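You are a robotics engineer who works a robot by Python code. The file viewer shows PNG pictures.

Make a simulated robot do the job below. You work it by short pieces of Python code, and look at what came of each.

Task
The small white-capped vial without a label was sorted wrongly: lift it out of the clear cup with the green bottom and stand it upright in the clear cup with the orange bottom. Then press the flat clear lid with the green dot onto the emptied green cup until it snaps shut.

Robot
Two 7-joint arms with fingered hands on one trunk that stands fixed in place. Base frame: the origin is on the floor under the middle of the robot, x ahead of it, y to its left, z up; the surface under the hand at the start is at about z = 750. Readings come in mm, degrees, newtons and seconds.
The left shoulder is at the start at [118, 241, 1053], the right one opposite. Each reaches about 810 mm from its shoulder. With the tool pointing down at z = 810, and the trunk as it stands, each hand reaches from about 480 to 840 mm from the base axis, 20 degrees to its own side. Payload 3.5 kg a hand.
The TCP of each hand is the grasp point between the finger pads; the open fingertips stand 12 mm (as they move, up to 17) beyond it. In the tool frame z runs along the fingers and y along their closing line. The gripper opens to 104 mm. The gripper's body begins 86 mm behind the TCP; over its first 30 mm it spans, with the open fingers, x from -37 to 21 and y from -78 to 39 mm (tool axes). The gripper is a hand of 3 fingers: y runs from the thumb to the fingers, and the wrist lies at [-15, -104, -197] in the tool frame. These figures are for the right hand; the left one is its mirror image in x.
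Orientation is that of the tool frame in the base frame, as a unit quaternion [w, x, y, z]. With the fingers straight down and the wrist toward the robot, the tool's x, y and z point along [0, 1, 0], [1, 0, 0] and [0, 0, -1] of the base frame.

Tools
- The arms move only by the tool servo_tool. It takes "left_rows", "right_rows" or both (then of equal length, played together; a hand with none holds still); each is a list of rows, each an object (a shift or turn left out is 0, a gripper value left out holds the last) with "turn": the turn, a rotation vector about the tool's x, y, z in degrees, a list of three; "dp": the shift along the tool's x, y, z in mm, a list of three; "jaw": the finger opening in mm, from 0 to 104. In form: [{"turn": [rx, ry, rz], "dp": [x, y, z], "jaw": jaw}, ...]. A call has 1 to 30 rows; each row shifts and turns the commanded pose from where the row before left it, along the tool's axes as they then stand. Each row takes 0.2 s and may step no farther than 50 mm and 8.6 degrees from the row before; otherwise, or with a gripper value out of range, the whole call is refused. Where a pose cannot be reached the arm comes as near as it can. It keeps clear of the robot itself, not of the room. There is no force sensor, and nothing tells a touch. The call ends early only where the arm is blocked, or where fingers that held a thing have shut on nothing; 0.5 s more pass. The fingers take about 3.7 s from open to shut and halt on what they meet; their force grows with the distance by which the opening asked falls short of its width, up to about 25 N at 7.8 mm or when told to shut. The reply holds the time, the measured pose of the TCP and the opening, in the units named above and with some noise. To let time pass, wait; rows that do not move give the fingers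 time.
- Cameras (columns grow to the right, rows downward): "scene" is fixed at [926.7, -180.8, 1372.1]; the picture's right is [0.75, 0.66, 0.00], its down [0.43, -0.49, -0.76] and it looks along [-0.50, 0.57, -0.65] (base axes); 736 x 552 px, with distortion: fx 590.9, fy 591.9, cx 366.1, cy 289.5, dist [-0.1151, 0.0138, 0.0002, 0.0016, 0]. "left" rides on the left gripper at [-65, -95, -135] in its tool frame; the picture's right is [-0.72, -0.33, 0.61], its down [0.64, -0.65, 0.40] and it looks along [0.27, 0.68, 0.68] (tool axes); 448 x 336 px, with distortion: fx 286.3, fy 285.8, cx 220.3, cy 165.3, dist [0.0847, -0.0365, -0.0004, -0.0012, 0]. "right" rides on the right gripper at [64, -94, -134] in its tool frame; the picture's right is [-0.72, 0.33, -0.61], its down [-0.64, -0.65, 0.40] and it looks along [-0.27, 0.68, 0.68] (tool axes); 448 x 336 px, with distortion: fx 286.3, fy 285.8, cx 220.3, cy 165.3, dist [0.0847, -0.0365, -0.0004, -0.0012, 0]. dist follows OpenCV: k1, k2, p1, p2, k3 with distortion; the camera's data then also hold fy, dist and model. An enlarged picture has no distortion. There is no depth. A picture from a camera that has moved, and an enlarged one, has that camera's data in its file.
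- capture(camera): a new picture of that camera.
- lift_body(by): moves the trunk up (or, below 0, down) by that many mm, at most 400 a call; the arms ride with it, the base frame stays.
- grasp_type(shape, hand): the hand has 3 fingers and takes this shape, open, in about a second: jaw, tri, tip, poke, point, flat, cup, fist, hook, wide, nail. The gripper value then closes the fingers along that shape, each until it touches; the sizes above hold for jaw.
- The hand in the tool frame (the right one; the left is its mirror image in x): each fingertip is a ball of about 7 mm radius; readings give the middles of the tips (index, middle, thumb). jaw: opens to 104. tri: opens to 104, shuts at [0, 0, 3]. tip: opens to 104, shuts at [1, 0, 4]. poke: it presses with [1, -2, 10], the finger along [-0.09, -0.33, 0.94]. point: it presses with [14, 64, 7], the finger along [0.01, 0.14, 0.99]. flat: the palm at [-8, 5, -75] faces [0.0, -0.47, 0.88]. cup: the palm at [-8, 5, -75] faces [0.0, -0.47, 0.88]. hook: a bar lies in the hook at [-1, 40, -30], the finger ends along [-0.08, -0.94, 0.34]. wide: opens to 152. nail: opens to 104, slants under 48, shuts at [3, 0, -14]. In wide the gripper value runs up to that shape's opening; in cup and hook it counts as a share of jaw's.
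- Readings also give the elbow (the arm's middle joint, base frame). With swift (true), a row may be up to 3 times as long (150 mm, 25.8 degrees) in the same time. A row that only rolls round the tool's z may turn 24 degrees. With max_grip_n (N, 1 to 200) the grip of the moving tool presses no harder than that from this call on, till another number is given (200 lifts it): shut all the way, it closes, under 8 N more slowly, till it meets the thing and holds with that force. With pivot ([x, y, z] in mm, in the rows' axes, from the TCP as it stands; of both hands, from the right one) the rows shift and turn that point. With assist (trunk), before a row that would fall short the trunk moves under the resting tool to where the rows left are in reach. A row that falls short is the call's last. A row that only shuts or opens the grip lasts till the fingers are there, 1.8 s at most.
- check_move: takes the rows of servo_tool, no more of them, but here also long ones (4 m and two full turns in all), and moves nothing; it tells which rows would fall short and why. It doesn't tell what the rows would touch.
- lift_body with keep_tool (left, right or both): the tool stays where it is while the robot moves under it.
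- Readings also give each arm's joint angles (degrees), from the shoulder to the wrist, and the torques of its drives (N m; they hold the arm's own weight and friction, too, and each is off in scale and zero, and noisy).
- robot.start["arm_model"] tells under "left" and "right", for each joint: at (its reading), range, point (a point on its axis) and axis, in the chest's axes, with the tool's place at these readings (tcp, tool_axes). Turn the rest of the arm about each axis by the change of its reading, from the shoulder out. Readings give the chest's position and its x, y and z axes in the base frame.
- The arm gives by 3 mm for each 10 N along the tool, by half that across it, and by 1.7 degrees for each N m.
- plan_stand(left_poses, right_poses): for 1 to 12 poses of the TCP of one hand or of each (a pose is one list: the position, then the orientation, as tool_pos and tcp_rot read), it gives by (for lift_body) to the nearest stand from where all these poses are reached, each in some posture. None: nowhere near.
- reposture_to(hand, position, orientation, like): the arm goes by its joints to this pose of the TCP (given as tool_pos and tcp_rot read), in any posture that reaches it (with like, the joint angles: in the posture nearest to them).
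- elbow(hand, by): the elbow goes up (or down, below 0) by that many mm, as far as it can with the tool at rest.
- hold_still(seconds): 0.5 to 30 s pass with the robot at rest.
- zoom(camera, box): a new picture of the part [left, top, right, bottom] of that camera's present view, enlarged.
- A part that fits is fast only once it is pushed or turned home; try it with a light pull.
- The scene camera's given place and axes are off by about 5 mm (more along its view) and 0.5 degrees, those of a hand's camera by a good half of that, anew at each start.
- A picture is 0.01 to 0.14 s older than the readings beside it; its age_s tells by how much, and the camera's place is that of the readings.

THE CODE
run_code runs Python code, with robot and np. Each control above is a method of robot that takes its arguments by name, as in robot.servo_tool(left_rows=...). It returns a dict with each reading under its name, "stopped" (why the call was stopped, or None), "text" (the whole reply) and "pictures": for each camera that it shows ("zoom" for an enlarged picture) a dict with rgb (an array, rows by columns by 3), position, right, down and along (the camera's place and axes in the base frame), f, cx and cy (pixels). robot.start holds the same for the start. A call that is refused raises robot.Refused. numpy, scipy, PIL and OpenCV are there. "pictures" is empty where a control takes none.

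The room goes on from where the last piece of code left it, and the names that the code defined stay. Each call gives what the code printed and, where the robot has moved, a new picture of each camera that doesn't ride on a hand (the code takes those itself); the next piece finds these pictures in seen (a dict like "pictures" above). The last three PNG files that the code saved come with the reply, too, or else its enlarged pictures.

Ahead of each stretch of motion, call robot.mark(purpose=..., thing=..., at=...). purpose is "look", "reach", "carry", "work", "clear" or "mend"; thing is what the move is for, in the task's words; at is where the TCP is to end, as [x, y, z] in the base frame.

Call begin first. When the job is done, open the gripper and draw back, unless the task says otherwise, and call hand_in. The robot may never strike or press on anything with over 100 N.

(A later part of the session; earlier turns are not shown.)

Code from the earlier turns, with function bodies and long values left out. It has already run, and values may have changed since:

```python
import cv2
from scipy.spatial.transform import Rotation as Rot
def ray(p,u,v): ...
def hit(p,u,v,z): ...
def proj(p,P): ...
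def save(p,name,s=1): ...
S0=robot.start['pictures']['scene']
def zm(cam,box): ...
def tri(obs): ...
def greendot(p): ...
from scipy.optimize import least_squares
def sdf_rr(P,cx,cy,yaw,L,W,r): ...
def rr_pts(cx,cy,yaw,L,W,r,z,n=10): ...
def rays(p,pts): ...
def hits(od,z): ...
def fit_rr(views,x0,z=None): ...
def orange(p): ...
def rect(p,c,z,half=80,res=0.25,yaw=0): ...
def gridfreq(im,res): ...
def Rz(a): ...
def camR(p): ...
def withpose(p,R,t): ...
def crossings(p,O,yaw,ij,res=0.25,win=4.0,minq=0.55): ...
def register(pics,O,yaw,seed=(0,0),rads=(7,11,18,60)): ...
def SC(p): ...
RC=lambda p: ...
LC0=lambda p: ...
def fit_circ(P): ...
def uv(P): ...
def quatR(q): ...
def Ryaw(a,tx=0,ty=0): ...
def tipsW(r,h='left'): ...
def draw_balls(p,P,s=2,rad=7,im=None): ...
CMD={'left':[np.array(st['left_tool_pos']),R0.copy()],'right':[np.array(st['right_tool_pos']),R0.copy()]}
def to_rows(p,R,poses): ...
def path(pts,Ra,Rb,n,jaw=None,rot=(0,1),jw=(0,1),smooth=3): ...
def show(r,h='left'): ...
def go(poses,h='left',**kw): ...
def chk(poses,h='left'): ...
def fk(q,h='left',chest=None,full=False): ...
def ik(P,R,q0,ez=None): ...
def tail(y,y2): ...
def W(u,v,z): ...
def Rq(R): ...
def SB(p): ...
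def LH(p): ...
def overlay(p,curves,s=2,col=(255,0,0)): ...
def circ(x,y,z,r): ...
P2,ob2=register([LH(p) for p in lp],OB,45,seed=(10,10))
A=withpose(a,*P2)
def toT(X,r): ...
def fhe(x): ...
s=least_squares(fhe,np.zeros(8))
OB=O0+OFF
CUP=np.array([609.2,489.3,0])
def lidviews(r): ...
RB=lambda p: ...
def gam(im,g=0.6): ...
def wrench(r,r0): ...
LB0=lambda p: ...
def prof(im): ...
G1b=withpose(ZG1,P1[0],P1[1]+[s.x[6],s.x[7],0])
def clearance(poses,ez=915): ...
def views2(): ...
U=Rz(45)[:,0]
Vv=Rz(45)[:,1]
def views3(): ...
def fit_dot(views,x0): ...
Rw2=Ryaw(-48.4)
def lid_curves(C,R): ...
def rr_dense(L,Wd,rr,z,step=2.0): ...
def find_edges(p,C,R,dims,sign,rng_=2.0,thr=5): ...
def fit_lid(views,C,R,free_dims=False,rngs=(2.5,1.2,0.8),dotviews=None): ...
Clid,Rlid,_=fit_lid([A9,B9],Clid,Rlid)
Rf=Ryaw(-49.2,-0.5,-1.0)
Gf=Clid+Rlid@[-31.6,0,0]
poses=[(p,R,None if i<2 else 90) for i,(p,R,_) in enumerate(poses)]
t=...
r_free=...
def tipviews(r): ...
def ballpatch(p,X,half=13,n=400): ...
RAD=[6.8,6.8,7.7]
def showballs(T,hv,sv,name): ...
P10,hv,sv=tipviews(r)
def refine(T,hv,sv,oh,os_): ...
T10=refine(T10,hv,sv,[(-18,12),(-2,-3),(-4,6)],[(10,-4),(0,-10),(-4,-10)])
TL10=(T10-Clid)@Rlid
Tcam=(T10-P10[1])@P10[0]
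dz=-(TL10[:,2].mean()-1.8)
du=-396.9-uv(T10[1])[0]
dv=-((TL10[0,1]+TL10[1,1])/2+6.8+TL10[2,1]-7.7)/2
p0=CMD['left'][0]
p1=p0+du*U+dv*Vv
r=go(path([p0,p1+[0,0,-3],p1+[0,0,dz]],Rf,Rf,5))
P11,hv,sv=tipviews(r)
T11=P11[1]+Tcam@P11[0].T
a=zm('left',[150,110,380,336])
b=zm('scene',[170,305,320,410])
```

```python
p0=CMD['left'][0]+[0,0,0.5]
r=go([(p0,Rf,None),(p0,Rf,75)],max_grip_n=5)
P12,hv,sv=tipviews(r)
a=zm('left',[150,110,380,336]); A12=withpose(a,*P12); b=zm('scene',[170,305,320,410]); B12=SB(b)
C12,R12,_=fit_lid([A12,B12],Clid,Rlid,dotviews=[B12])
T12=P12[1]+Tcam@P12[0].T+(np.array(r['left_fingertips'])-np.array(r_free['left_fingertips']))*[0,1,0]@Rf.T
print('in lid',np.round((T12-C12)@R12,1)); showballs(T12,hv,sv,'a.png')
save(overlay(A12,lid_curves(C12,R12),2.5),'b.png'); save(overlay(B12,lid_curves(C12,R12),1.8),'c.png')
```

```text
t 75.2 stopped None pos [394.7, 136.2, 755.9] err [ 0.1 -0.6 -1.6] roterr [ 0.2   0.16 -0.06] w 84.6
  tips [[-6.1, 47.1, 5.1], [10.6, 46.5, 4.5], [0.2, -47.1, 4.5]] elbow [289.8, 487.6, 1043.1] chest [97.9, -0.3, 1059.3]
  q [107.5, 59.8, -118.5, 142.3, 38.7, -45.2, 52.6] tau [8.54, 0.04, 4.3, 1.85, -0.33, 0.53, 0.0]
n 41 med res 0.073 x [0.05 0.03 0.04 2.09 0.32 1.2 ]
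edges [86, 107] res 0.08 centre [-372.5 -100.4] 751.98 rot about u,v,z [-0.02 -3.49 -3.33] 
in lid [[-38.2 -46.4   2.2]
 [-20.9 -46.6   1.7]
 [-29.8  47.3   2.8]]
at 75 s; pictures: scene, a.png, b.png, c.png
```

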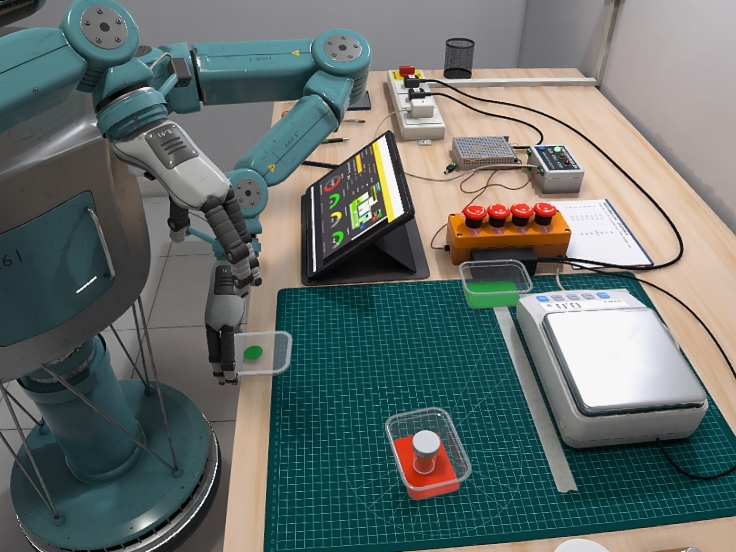

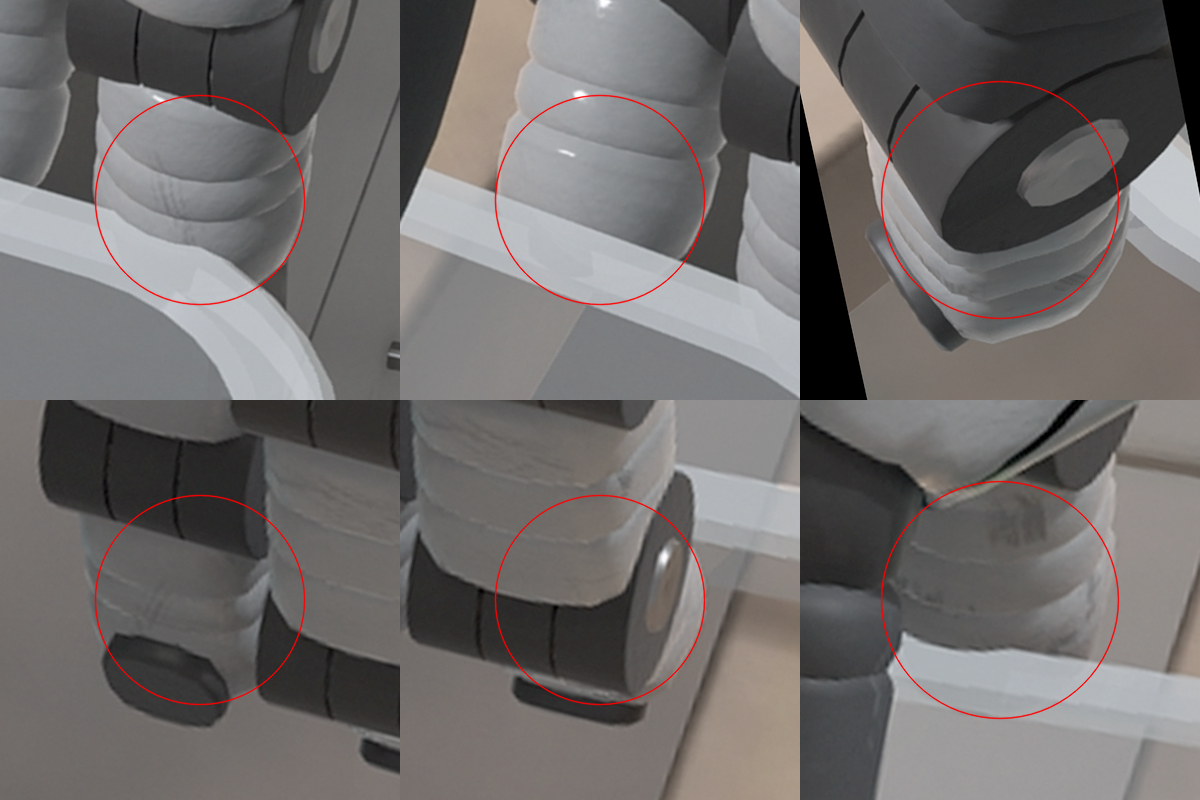

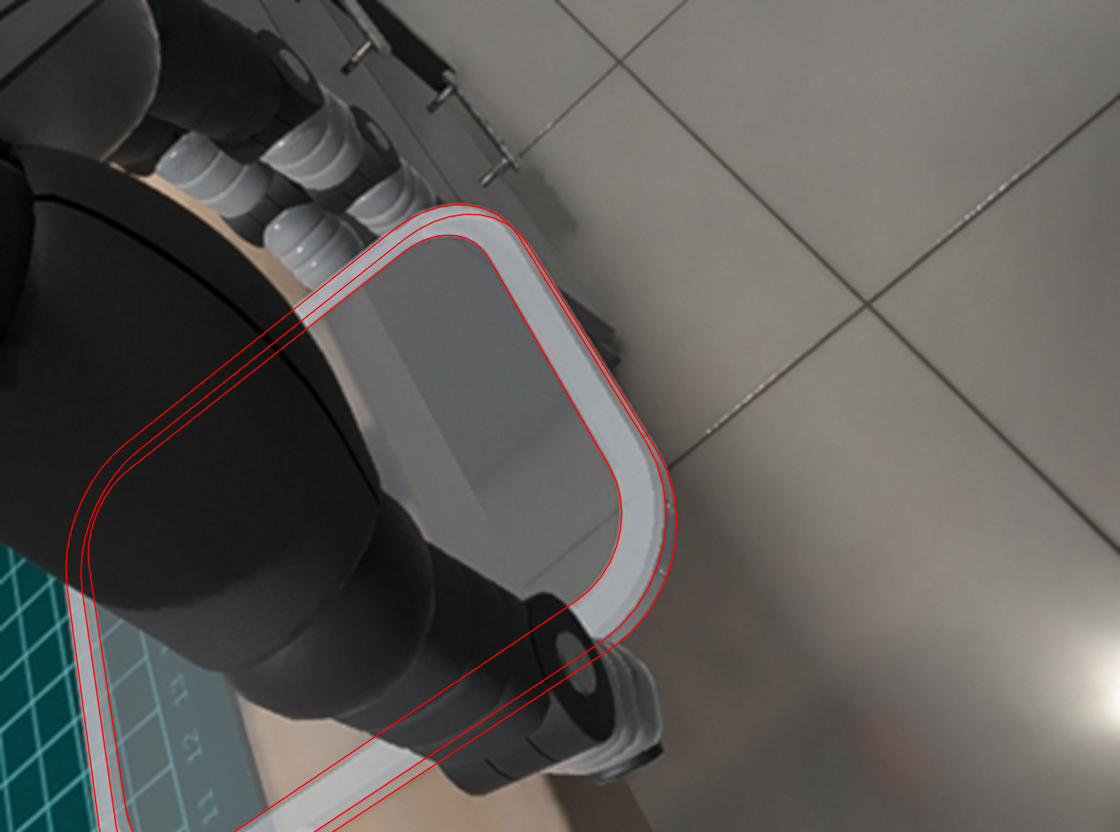

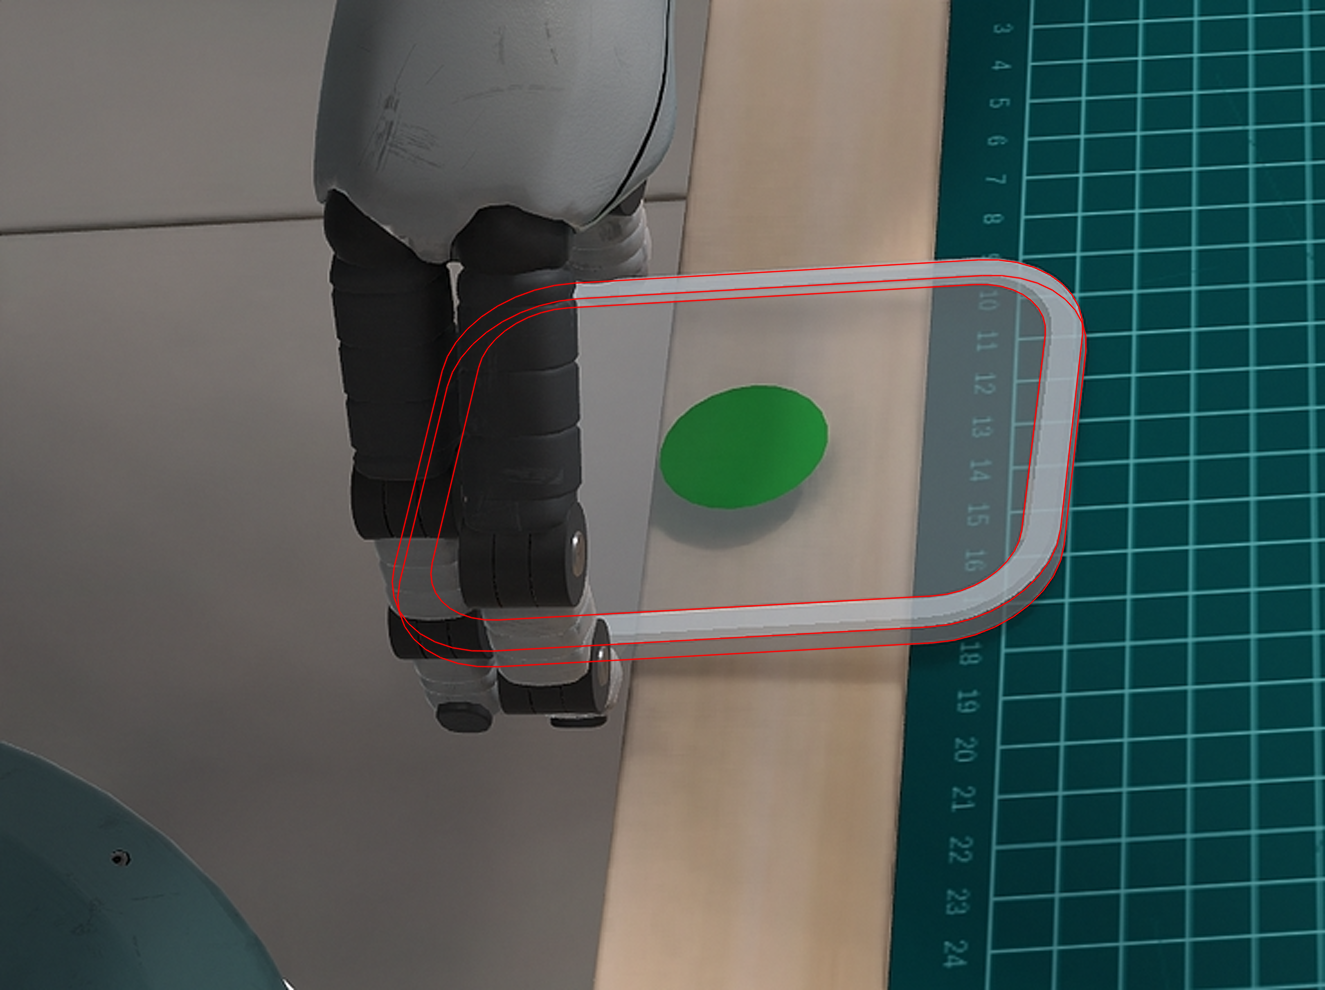

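```python
LinCam=((C12-P12[1])@P12[0],P12[0].T@R12)
p0=CMD['left'][0]
poses=path([p0,p0+[0,0,10],p0+[0,0,17],p0+30*U+[0,0,22],W(-320,-98,786)],Rf,Rf,9)
print(np.round([np.r_[uv(q[0]),q[0][2]] for q in poses],1))
robot.mark(purpose='carry',thing='flat clear lid with the green dot',at=[float(x) for x in W(-31,0,795)])
r=go(poses)
def measure_lid(boxes,sbox,seed):
    lp_=[zm('left',bb) for bb in boxes]
    P,_=register([LH(p) for p in lp_],OB,45,seed=seed)
    A=withpose(zm('left',[150,110,380,336]),*P); B=SB(zm('scene',sbox))
    C,R,_=fit_lid([A,B],P[1]+P[0]@LinCam[0],P[0]@LinCam[1],dotviews=[B])
    C0_,R0_=P[1]+P[0]@LinCam[0],P[0]@LinCam[1]
    print('slip at grip',np.round(((C+R@[-30,0,2])-(C0_+R0_@[-30,0,2]))@R,2),'rot',np.round(Rot.from_matrix(R0_.T@R).as_rotvec(degrees=True),2))
    return P,A,B,C,R
P13,A13,B13,C13,R13=measure_lid(([20,230,160,336],[130,50,260,170],[190,280,300,336]),[225,285,385,400],(-8,8))
save(overlay(A13,lid_curves(C13,R13),2.5),'b.png'); save(overlay(B13,lid_curves(C13,R13),1.8),'c.png')
```

```text
[[-402.   -97.4  760.3]
 [-402.   -97.4  768.9]
 [-391.5  -97.4  776.1]
 [-376.3  -97.5  778.6]
 [-360.9  -97.6  780.8]
 [-345.6  -97.7  782.8]
 [-331.4  -97.9  784.6]
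 [-322.8  -98.   785.6]
 [-320.   -98.   786. ]]
t 77.4 stopped None pos [453.7, 194.0, 784.6] err [ 0.7 -0.4 -1.4] roterr [ 0.24  0.05 -0.06] w 80.1
  tips [[-5.4, 46.4, 3.6], [10.6, 46.5, 4.5], [-0.8, -47.6, 2.8]] elbow [256.6, 508.1, 1074.2] chest [100.5, -0.2, 1058.2]
  q [121.5, 67.3, -123.8, 131.5, 67.3, -35.8, 23.7] tau [8.36, -1.23, 4.85, 1.0, -0.22, 0.55, 0.02]
n 106 med res 0.057 x [ 0.07 -0.08  0.05  1.54 -1.57  1.3 ]
edges [84, 102] res 0.09 centre [-290.2  -99.7] 779.76 rot about u,v,z [ 0.29 -0.63 -2.64] 
slip at grip [0.08 0.36 0.49] rot [0.29 2.79 0.71]
at 77 s; pictures: scene, b.png, c.png
```

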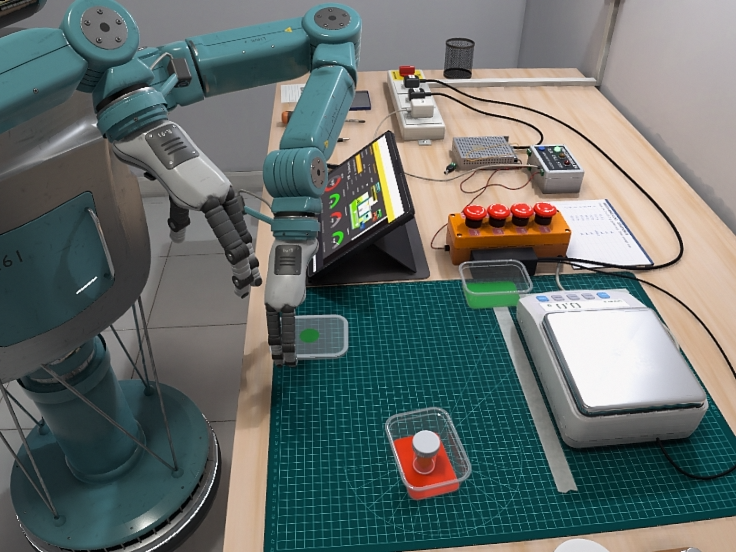

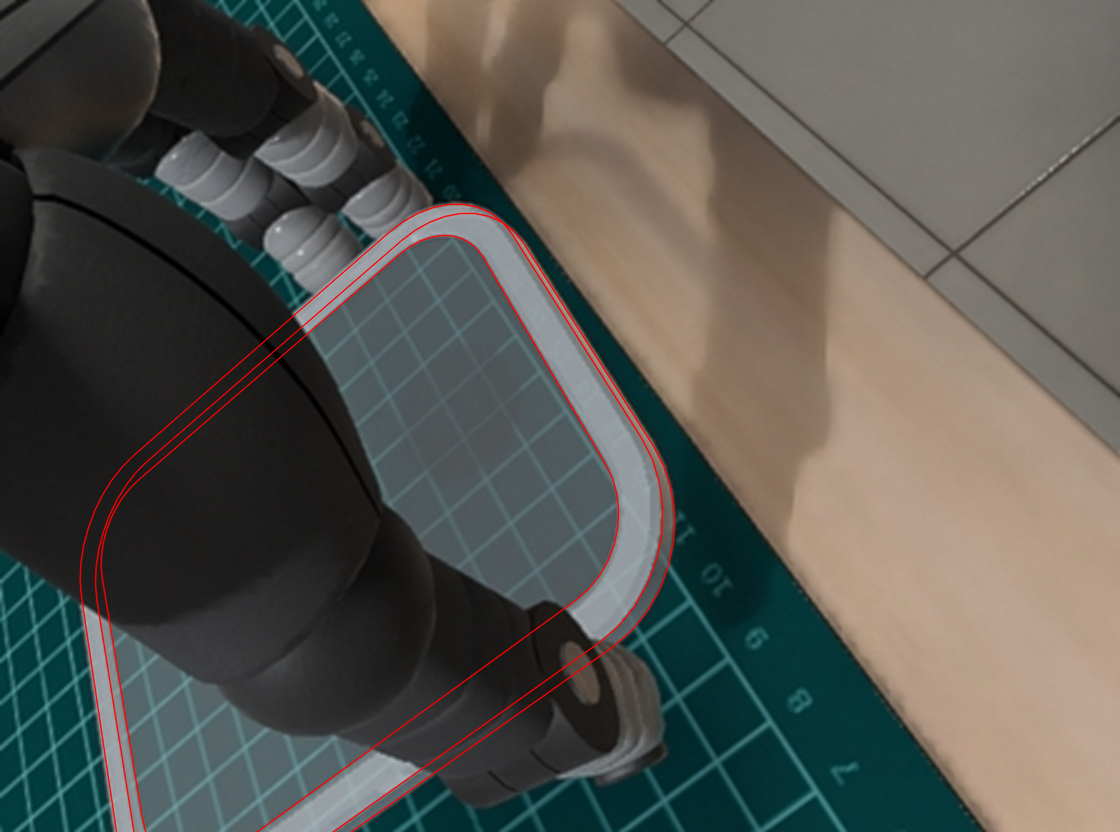

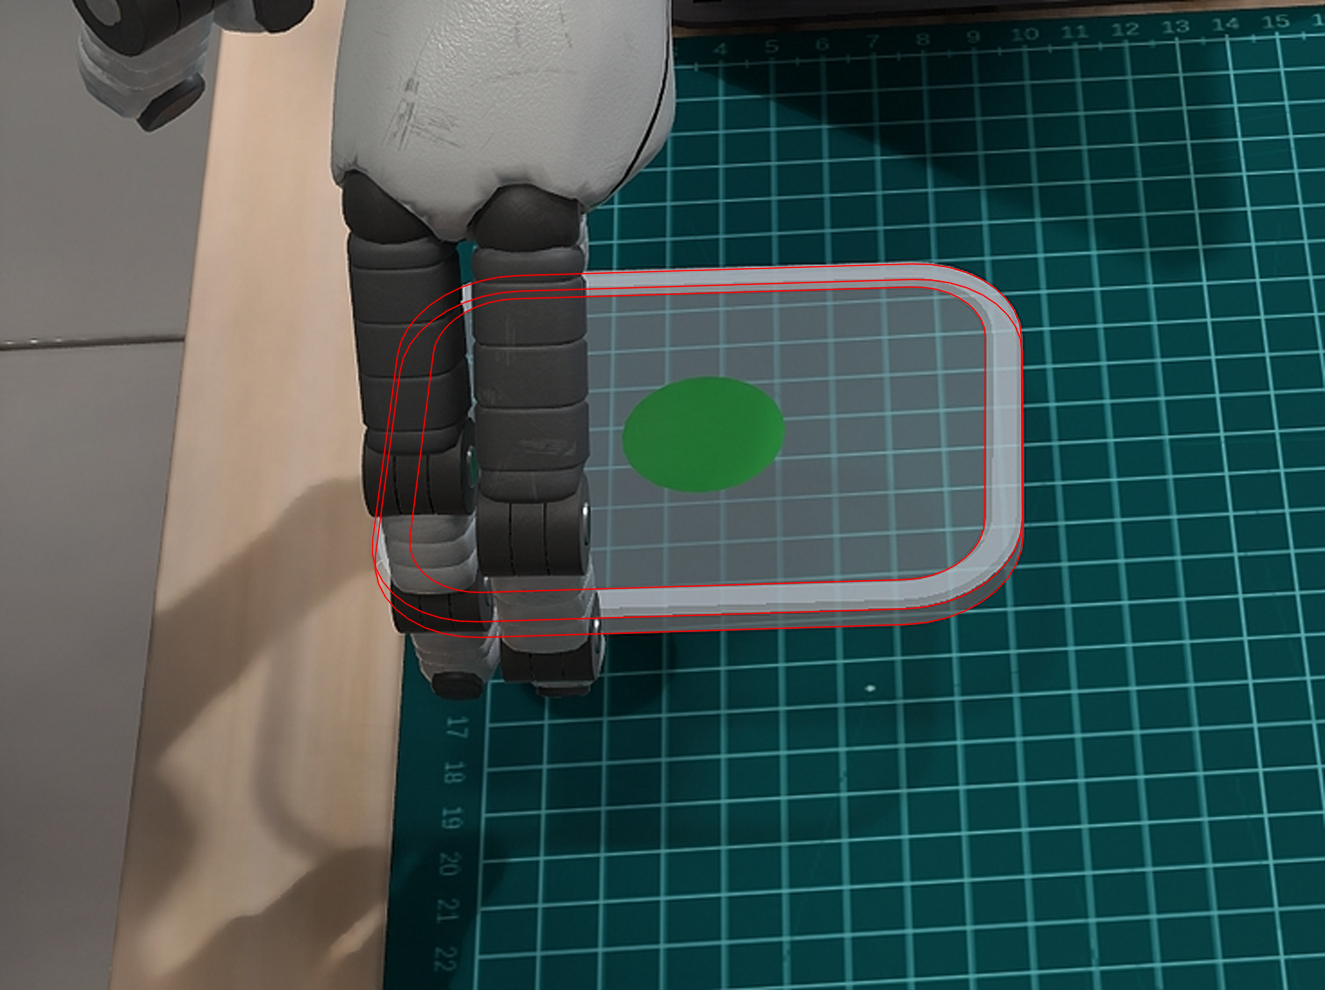

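```python
LinCam=((C13-P13[1])@P13[0],P13[0].T@R13)
Zc=zm('scene',[440,235,560,325]); ZC=SB(Zc)
cupc=[rr_pts(CUP[0],CUP[1],44.7,106,80,18,791.5),rr_pts(CUP[0],CUP[1],44.7,85.6,59.6,8,754.5)]
im=overlay(ZC,cupc,2); save(gam(im,0.7),'a.png')
print('adapter bottom front-left',uv(hit(ZC,198,264,750.3)),'front-right',uv(hit(ZC,577,248,750.3)))
A2=withpose(A,P2[0],P2[1]+[s.x[6],s.x[7],0])
for z in (780,784,788): print(z,'hand view top front-left',uv(hit(G1b,962/3,846/3,z)),uv(hit(G1b,600/3,960/3,z)),'scene top front right',uv(hit(ZC,597,143,z)))
save(np.hstack([rect(G1b,CUP,791.5,half=62,res=0.18,yaw=44.7),rect(ZC,CUP,791.5,half=62,res=0.18,yaw=44.7)]),'b.png')
def greenb(p):
    a_=p['rgb'].astype(int); m=((a_[...,1]-a_[...,2]>22)&(a_[...,1]-a_[...,0]>22)).astype(np.uint8)
    m=cv2.morphologyEx(m,cv2.MORPH_CLOSE,np.ones((25,25))); return max(cv2.findContours(m,cv2.RETR_EXTERNAL,cv2.CHAIN_APPROX_NONE)[0],key=len)[::5,0]
ods=[rays(p,greenb(p)) for p in (ZC,G1b)]
s2=least_squares(lambda x:np.concatenate([sdf_rr(hits(od,x[6]),*x[:6]) for od in ods]),[*CUP[:2],44.7,85.6,59.6,8,754.5],loss='cauchy',f_scale=0.15); print(np.round(s2.x,2),CUP)
```

```text
adapter bottom front-left [-21.9  48. ] front-right [83.9 46.7]
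780 hand view top front-left [-19.3  45.7] [23.2 45.7] scene top front right [86.5 55.4]
784 hand view top front-left [-20.   46.2] [22.  46.2] scene top front right [84.3 50.3]
788 hand view top front-left [-20.6  46.7] [20.7 46.7] scene top front right [82.  45.2]
[609.01 489.67  45.46  86.1   60.13   9.26 754.17] [609.2 489.3   0. ]
at 77 s; pictures: a.png, b.png
```

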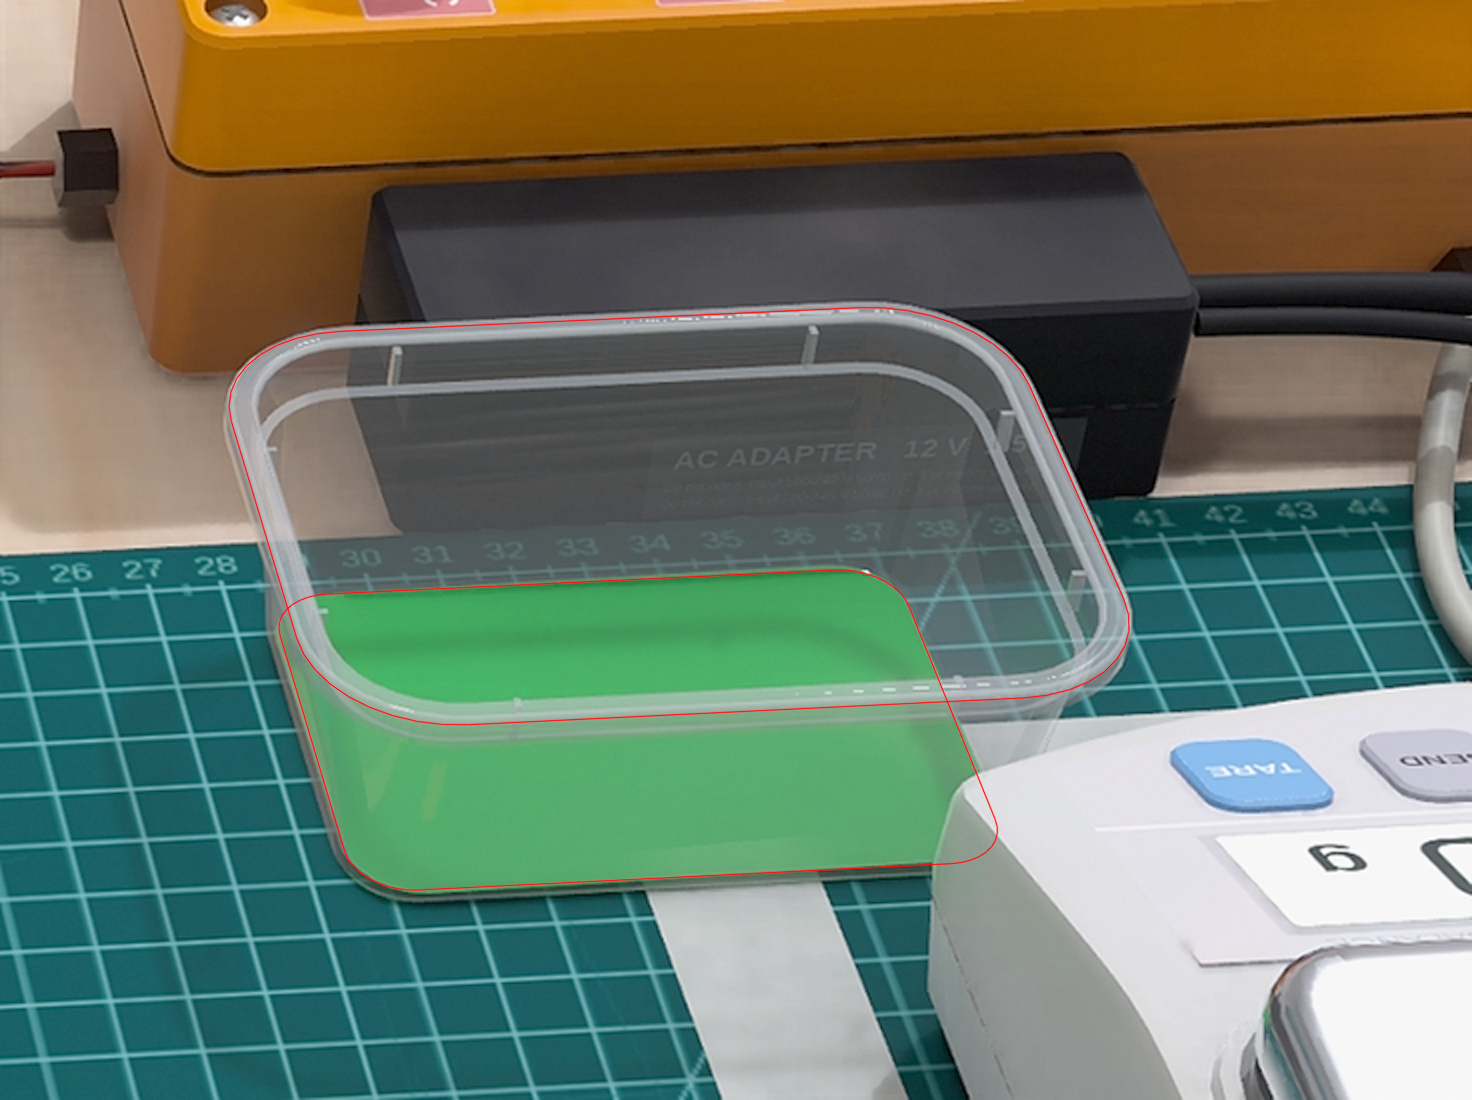

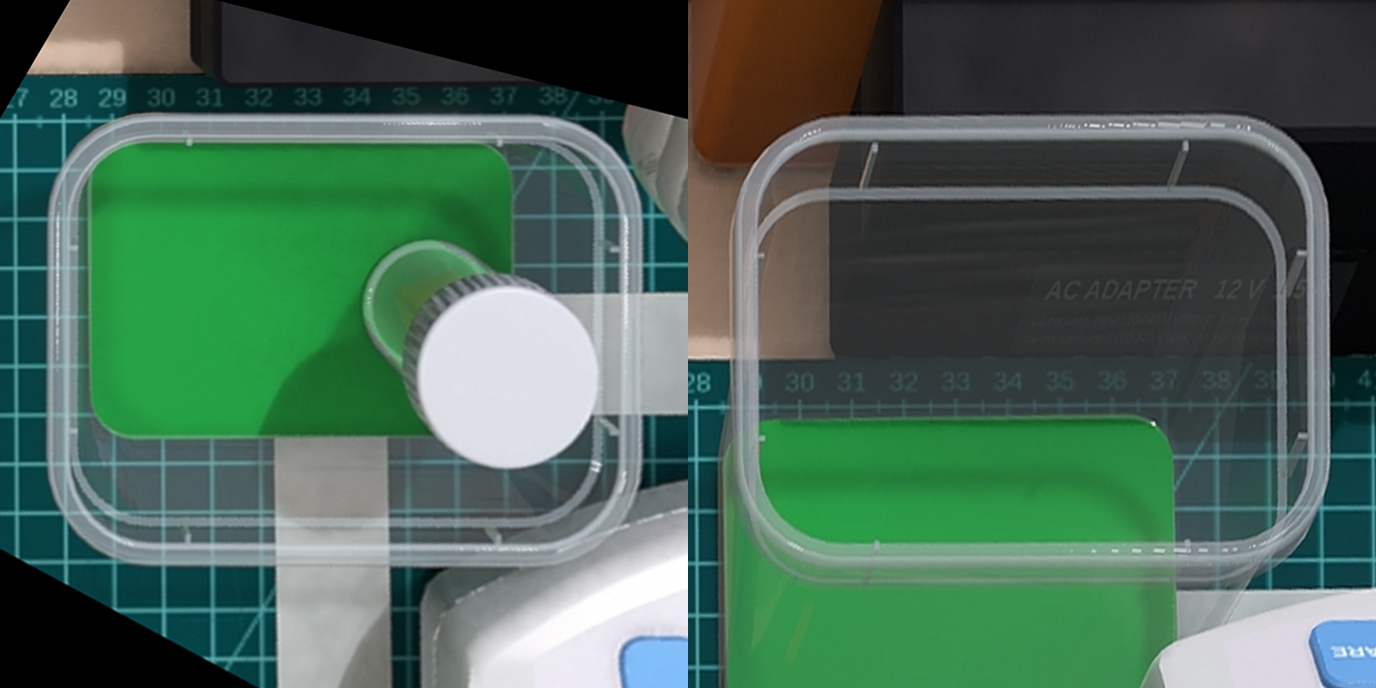

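```python
RC_=Rz(44.8)
def cmd_for(Cn,Rn,Ct,Rt_):
    D=Rt_@Rn.T; return Ct+D@(CMD['left'][0]-Cn),D@CMD['left'][1]
Pt,Rt2=cmd_for(C13,R13,CUP+[0,0,804],RC_); Pt=Pt+[2.3,-1.8,0]; print(uv(Pt),Pt[2])
poses=path([CMD['left'][0],W(-200,-92,820),W(-100,-62,829),Pt-6*U-6*Vv+[0,0,16],Pt],Rf,Rt2,14,rot=(0,0.8))
t=robot.check_move(left_rows=to_rows(*CMD['left'],poses))['text']; print(t)
if t.startswith('every row'):
    robot.mark(purpose='carry',thing='flat clear lid with the green dot',at=[float(Pt[0]),float(Pt[1]),float(Pt[2]-14)])
    r=go(poses); r_free=r
    P14,A14,B14,C14,R14=measure_lid(([240,60,400,180],[288,0,448,120],[300,110,448,222],[320,200,448,296]),[425,215,575,327],(10,10))
    save(overlay(A14,lid_curves(C14,R14)+cupc,2.5),'b.png'); save(overlay(B14,lid_curves(C14,R14)+cupc,1.8),'c.png')
    print('lid rel cup',np.round((C14-CUP)@RC_,2))
```

```text
[-30.5  -2.4] 810.5652808320846
every row is in reach
left fingertips at the last pose, as now bent (base frame): [[617.0, 428.0, 807.0], [630.0, 439.0, 806.0], [556.0, 500.0, 806.0]]
t 80.5 stopped None pos [589.9, 465.9, 809.3] err [-0.2 -0.8 -1.3] roterr [-0.29  0.07 -0.08] w 81.9
  tips [[-5.4, 46.4, 3.6], [10.6, 46.5, 4.5], [-0.4, -48.6, 3.3]] elbow [259.7, 508.3, 1054.0] chest [97.7, -0.5, 1058.4]
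  q [109.4, 67.4, -106.0, 63.7, 132.1, -59.3, -63.8] tau [11.57, -0.61, 4.91, -0.57, 0.36, 0.34, 0.14]
n 327 med res 0.19 x [-0.11  0.14 -0.02 -0.22 -0.94 -0.25]
edges [80, 120] res 0.21 centre [-1.  -3.2] 803.42 rot about u,v,z [-0.63  0.15 -0.76] 
slip at grip [-0.16  0.21 -0.08] rot [-0.29  0.06 -0.58]
lid rel cup [  0.07  -3.28 803.42]
at 81 s; pictures: scene, b.png, c.png
```

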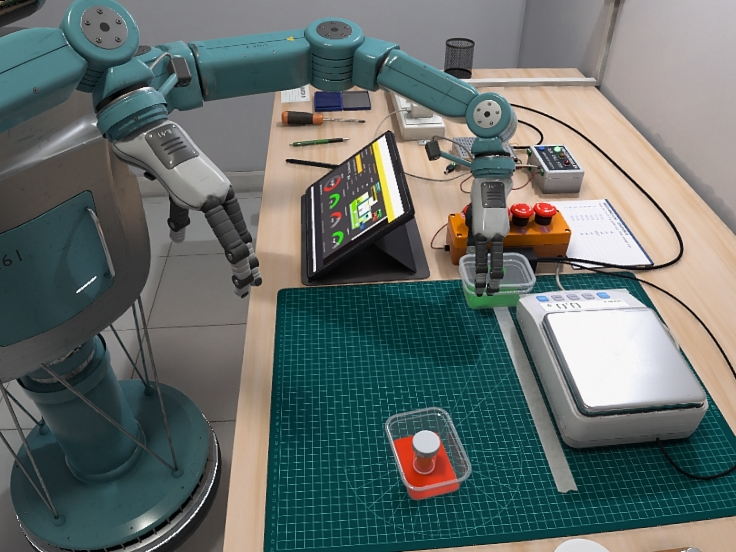

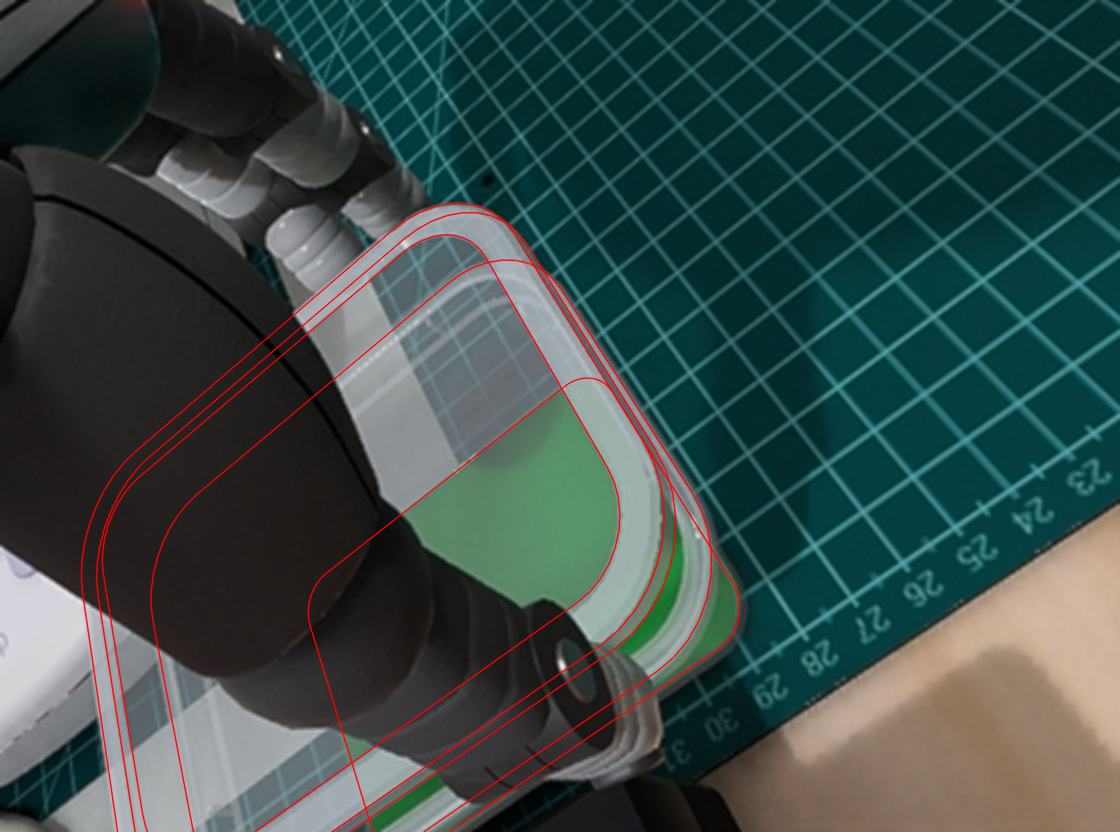

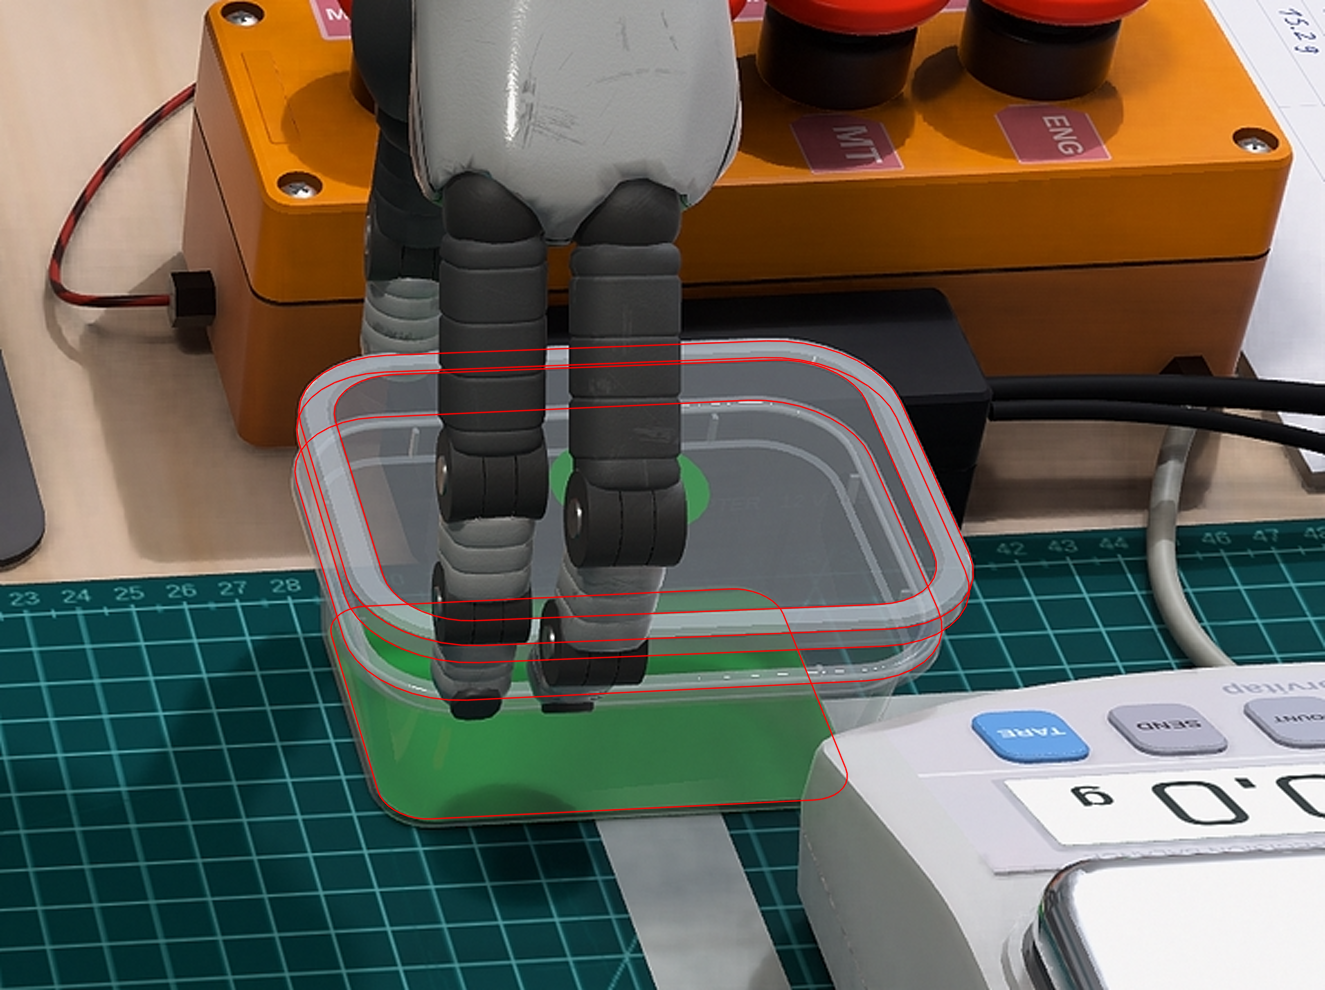

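```python
C14,R14,_=fit_lid([A14,B14],C14,R14,dotviews=[],rngs=(1.0,0.7))
LinCam=((C14-P14[1])@P14[0],P14[0].T@R14)
def measure_cup():
    lp_=[zm('left',bb) for bb in ([240,60,400,180],[288,0,448,120],[300,110,448,222],[320,200,448,296])]
    P,_=register([LH(p) for p in lp_],OB,45,seed=(10,10))
    A=withpose(zm('left',[150,110,380,336]),*P); B=SB(zm('scene',[440,230,560,320]))
    C0_,R0_=P[1]+P[0]@LinCam[0],P[0]@LinCam[1]
    C,R,_=fit_lid([A,B],C0_,R0_,dotviews=[],rngs=(1.5,1.0,0.7))
    print('rigid guess',np.round((C0_-CUP)@RC_,2),'lid rel cup',np.round((C-CUP)@RC_,2),np.round(Rot.from_matrix(RC_.T@R).as_rotvec(degrees=True),2))
    save(gam(A['rgb'],0.85),'a.png',2.8); save(B,'b.png',1.8); save(overlay(B,lid_curves(C,R)+cupc,1.8),'c.png')
    return P,A,B,C,R
Pt,Rt2=cmd_for(C14,R14,CUP+[0,0,794],RC_)
p0=CMD['left'][0]
r=go(path([p0,np.r_[Pt[:2],p0[2]-4],Pt],CMD['left'][1],Rt2,5,rot=(0,0.6)))
P15,A15,B15,C15,R15=measure_cup()
```

```text
edges [80, 119] res 0.09 centre [-1.  -3.2] 803.42 rot about u,v,z [-0.62  0.16 -0.77] 
t 81.8 stopped None pos [587.3, 468.8, 800.6] err [-0.7  0.1 -0.5] roterr [-0.34  0.03  0.03] w 81.9
  tips [[-5.4, 46.4, 3.6], [10.6, 46.5, 4.5], [-0.4, -48.6, 3.3]] elbow [257.6, 509.0, 1053.3] chest [97.7, -0.5, 1058.4]
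  q [108.2, 67.5, -106.1, 63.7, 131.9, -58.2, -63.9] tau [11.0, -0.81, 5.27, -0.78, 0.49, 0.33, -0.01]
n 286 med res 0.199 x [-0.03  0.1   0.03  1.08 -0.88  1.3 ]
edges [77, 119] res 0.09 centre [-0.6  0.2] 793.93 rot about u,v,z [-0.12  0.1  -0.18] 
rigid guess [  0.49   0.11 793.93] lid rel cup [  0.49   0.1  793.93] [-0.12  0.1   0.02]
at 82 s; pictures: scene, a.png, b.png, c.png
```

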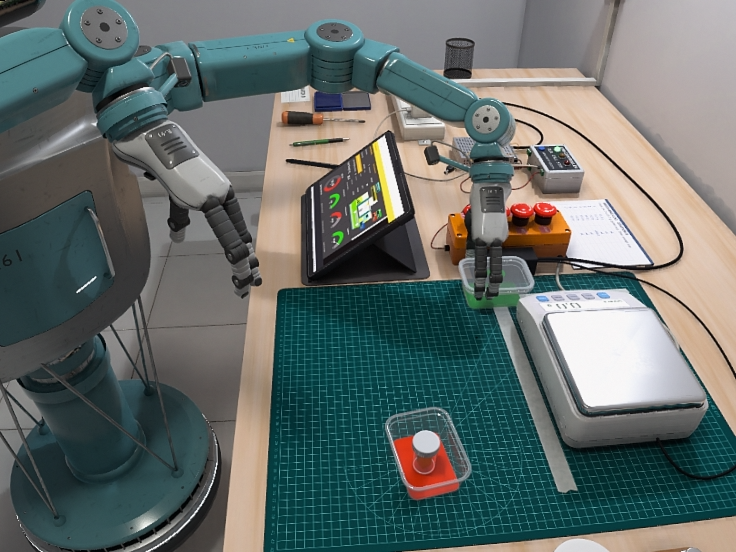

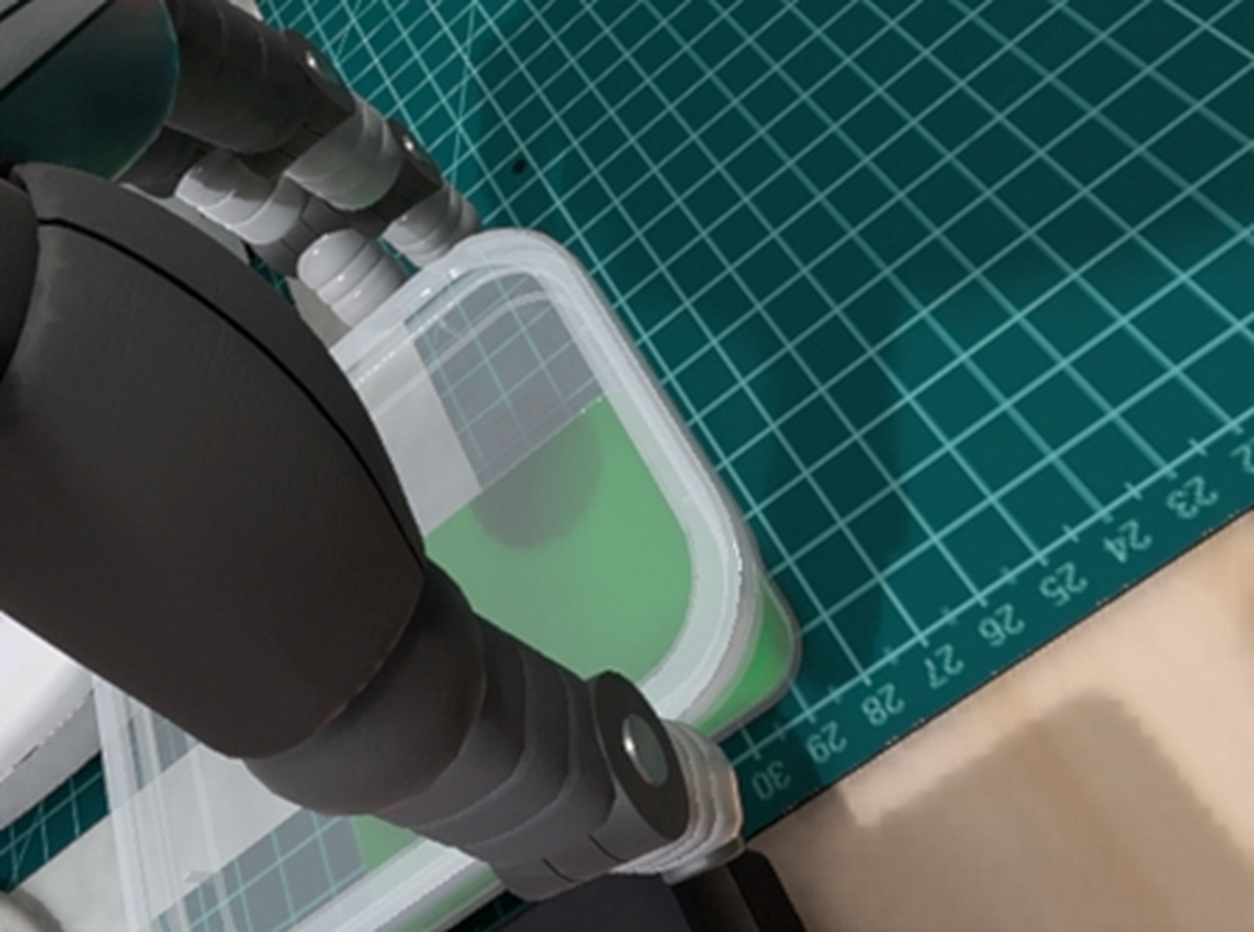

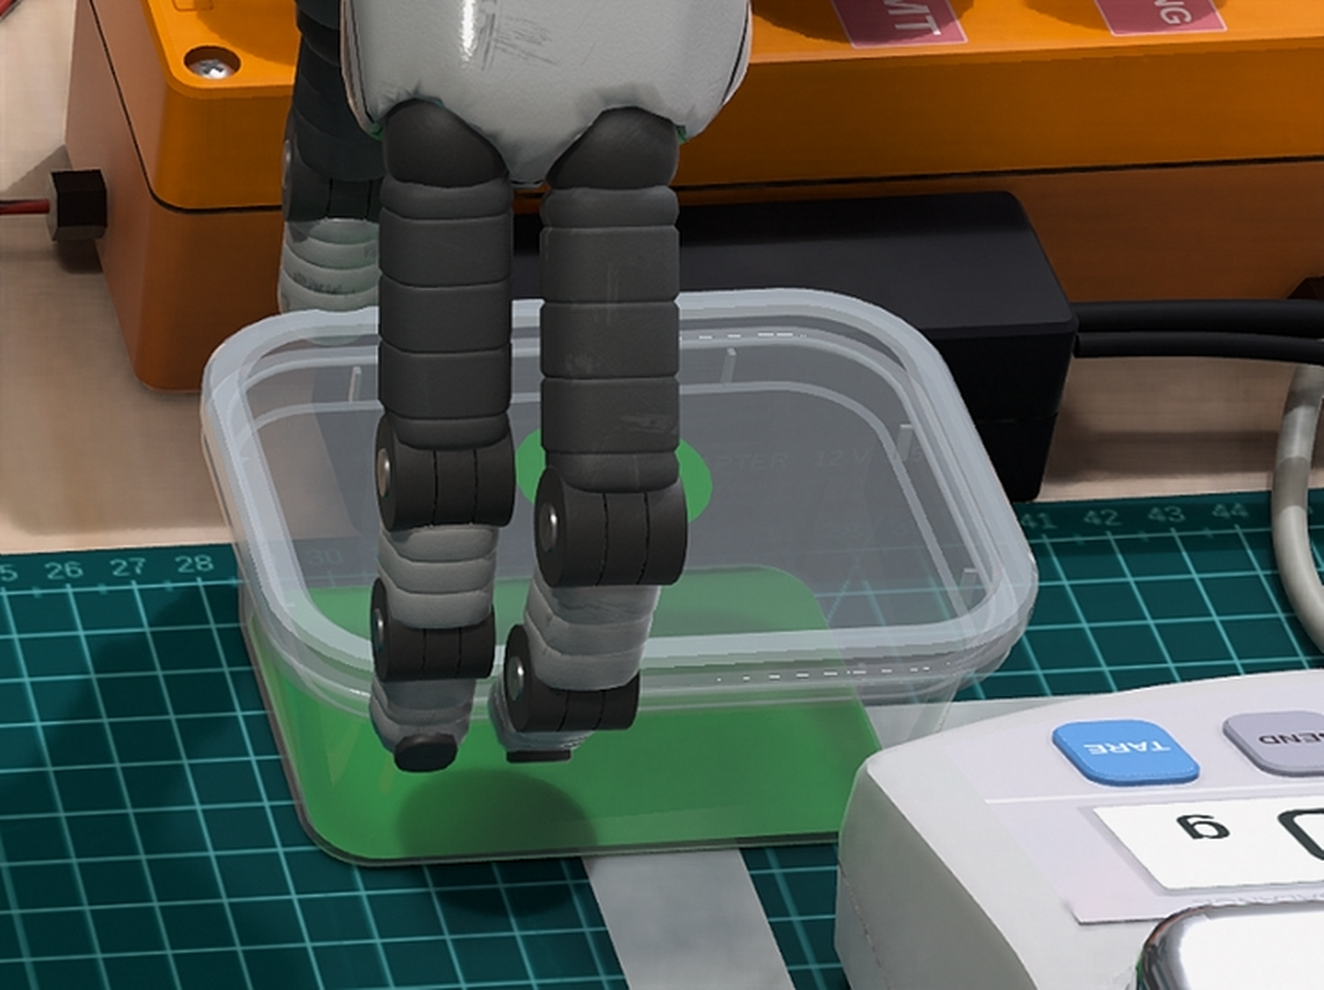

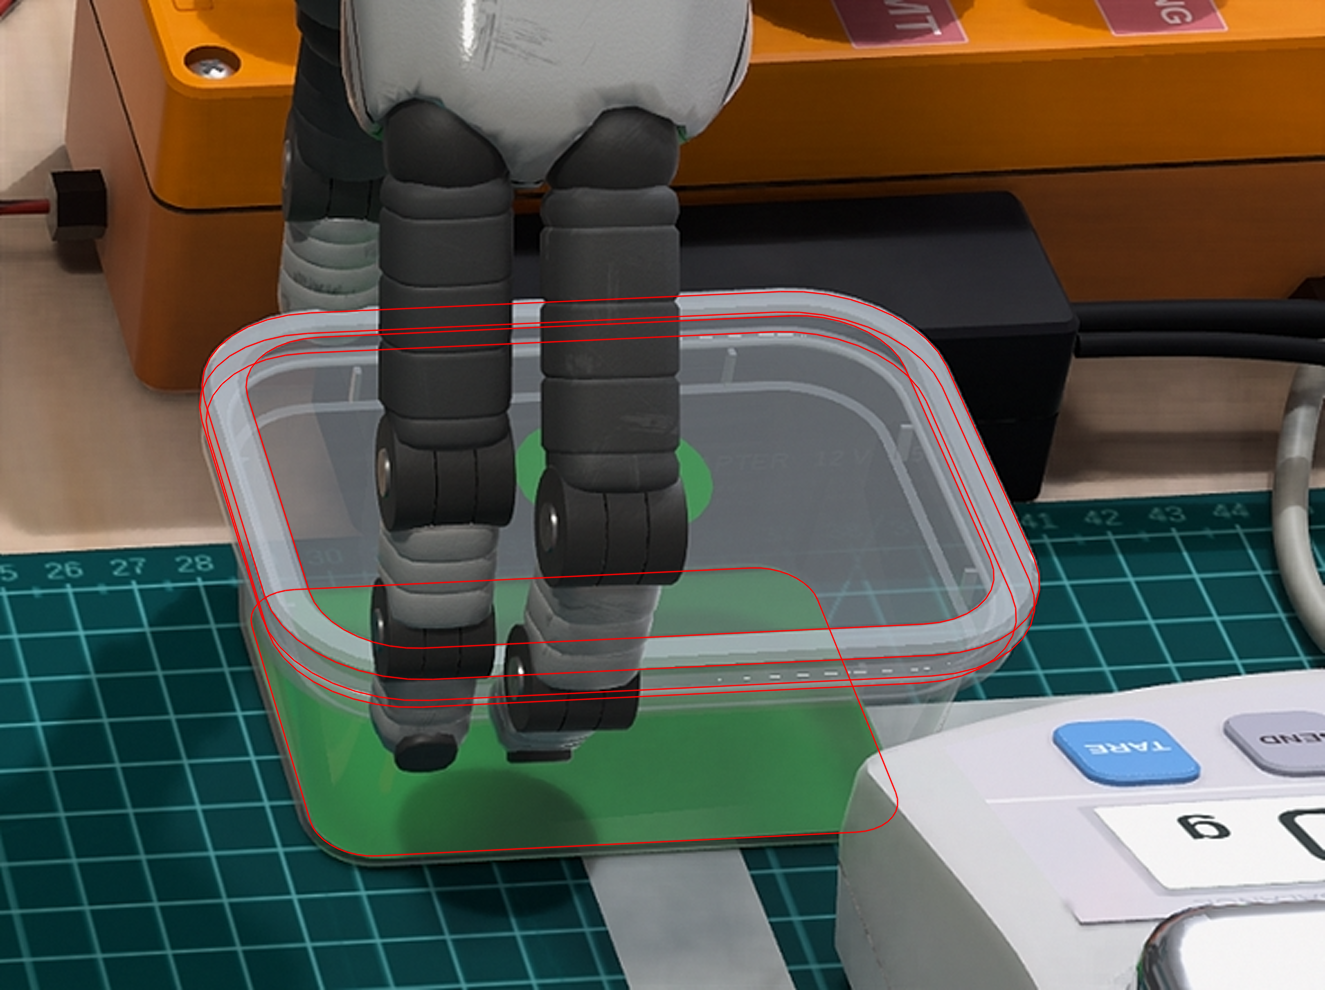

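```python
p0=CMD['left'][0]; Rk=CMD['left'][1]; r_free=r
r=go(path([p0,p0-0.4*U+[0,0,-3.5]],Rk,Rk,3))
P16,A16,B16,C16,R16=measure_cup(); print(wrench(r,r_free))
```

```text
t 82.9 stopped None pos [587.4, 467.2, 796.5] err [-0.3 -1.3 -1.1] roterr [-0.33  0.03  0.13] w 81.9
  tips [[-5.4, 46.4, 3.6], [10.6, 46.5, 4.5], [-0.4, -48.6, 3.3]] elbow [258.3, 511.0, 1049.9] chest [97.7, -0.5, 1058.4]
  q [107.8, 67.6, -106.0, 64.0, 131.9, -57.8, -64.0] tau [10.81, -0.36, 5.05, -1.08, 0.49, 0.21, 0.0]
n 272 med res 0.197 x [-0.08  0.08 -0.    0.89 -0.46  1.52]
edges [84, 119] res 0.1 centre [-1.5  0.1] 791.3 rot about u,v,z [-0.14  0.02 -0.26] 
rigid guess [ -0.45   0.08 791.29] lid rel cup [ -0.4    0.02 791.3 ] [-0.14  0.02 -0.06]
(array([-0.1, -1.1, -0.1]), array([ 0.13, -0.09,  0.02]))
at 83 s; pictures: scene, a.png, b.png, c.png
```

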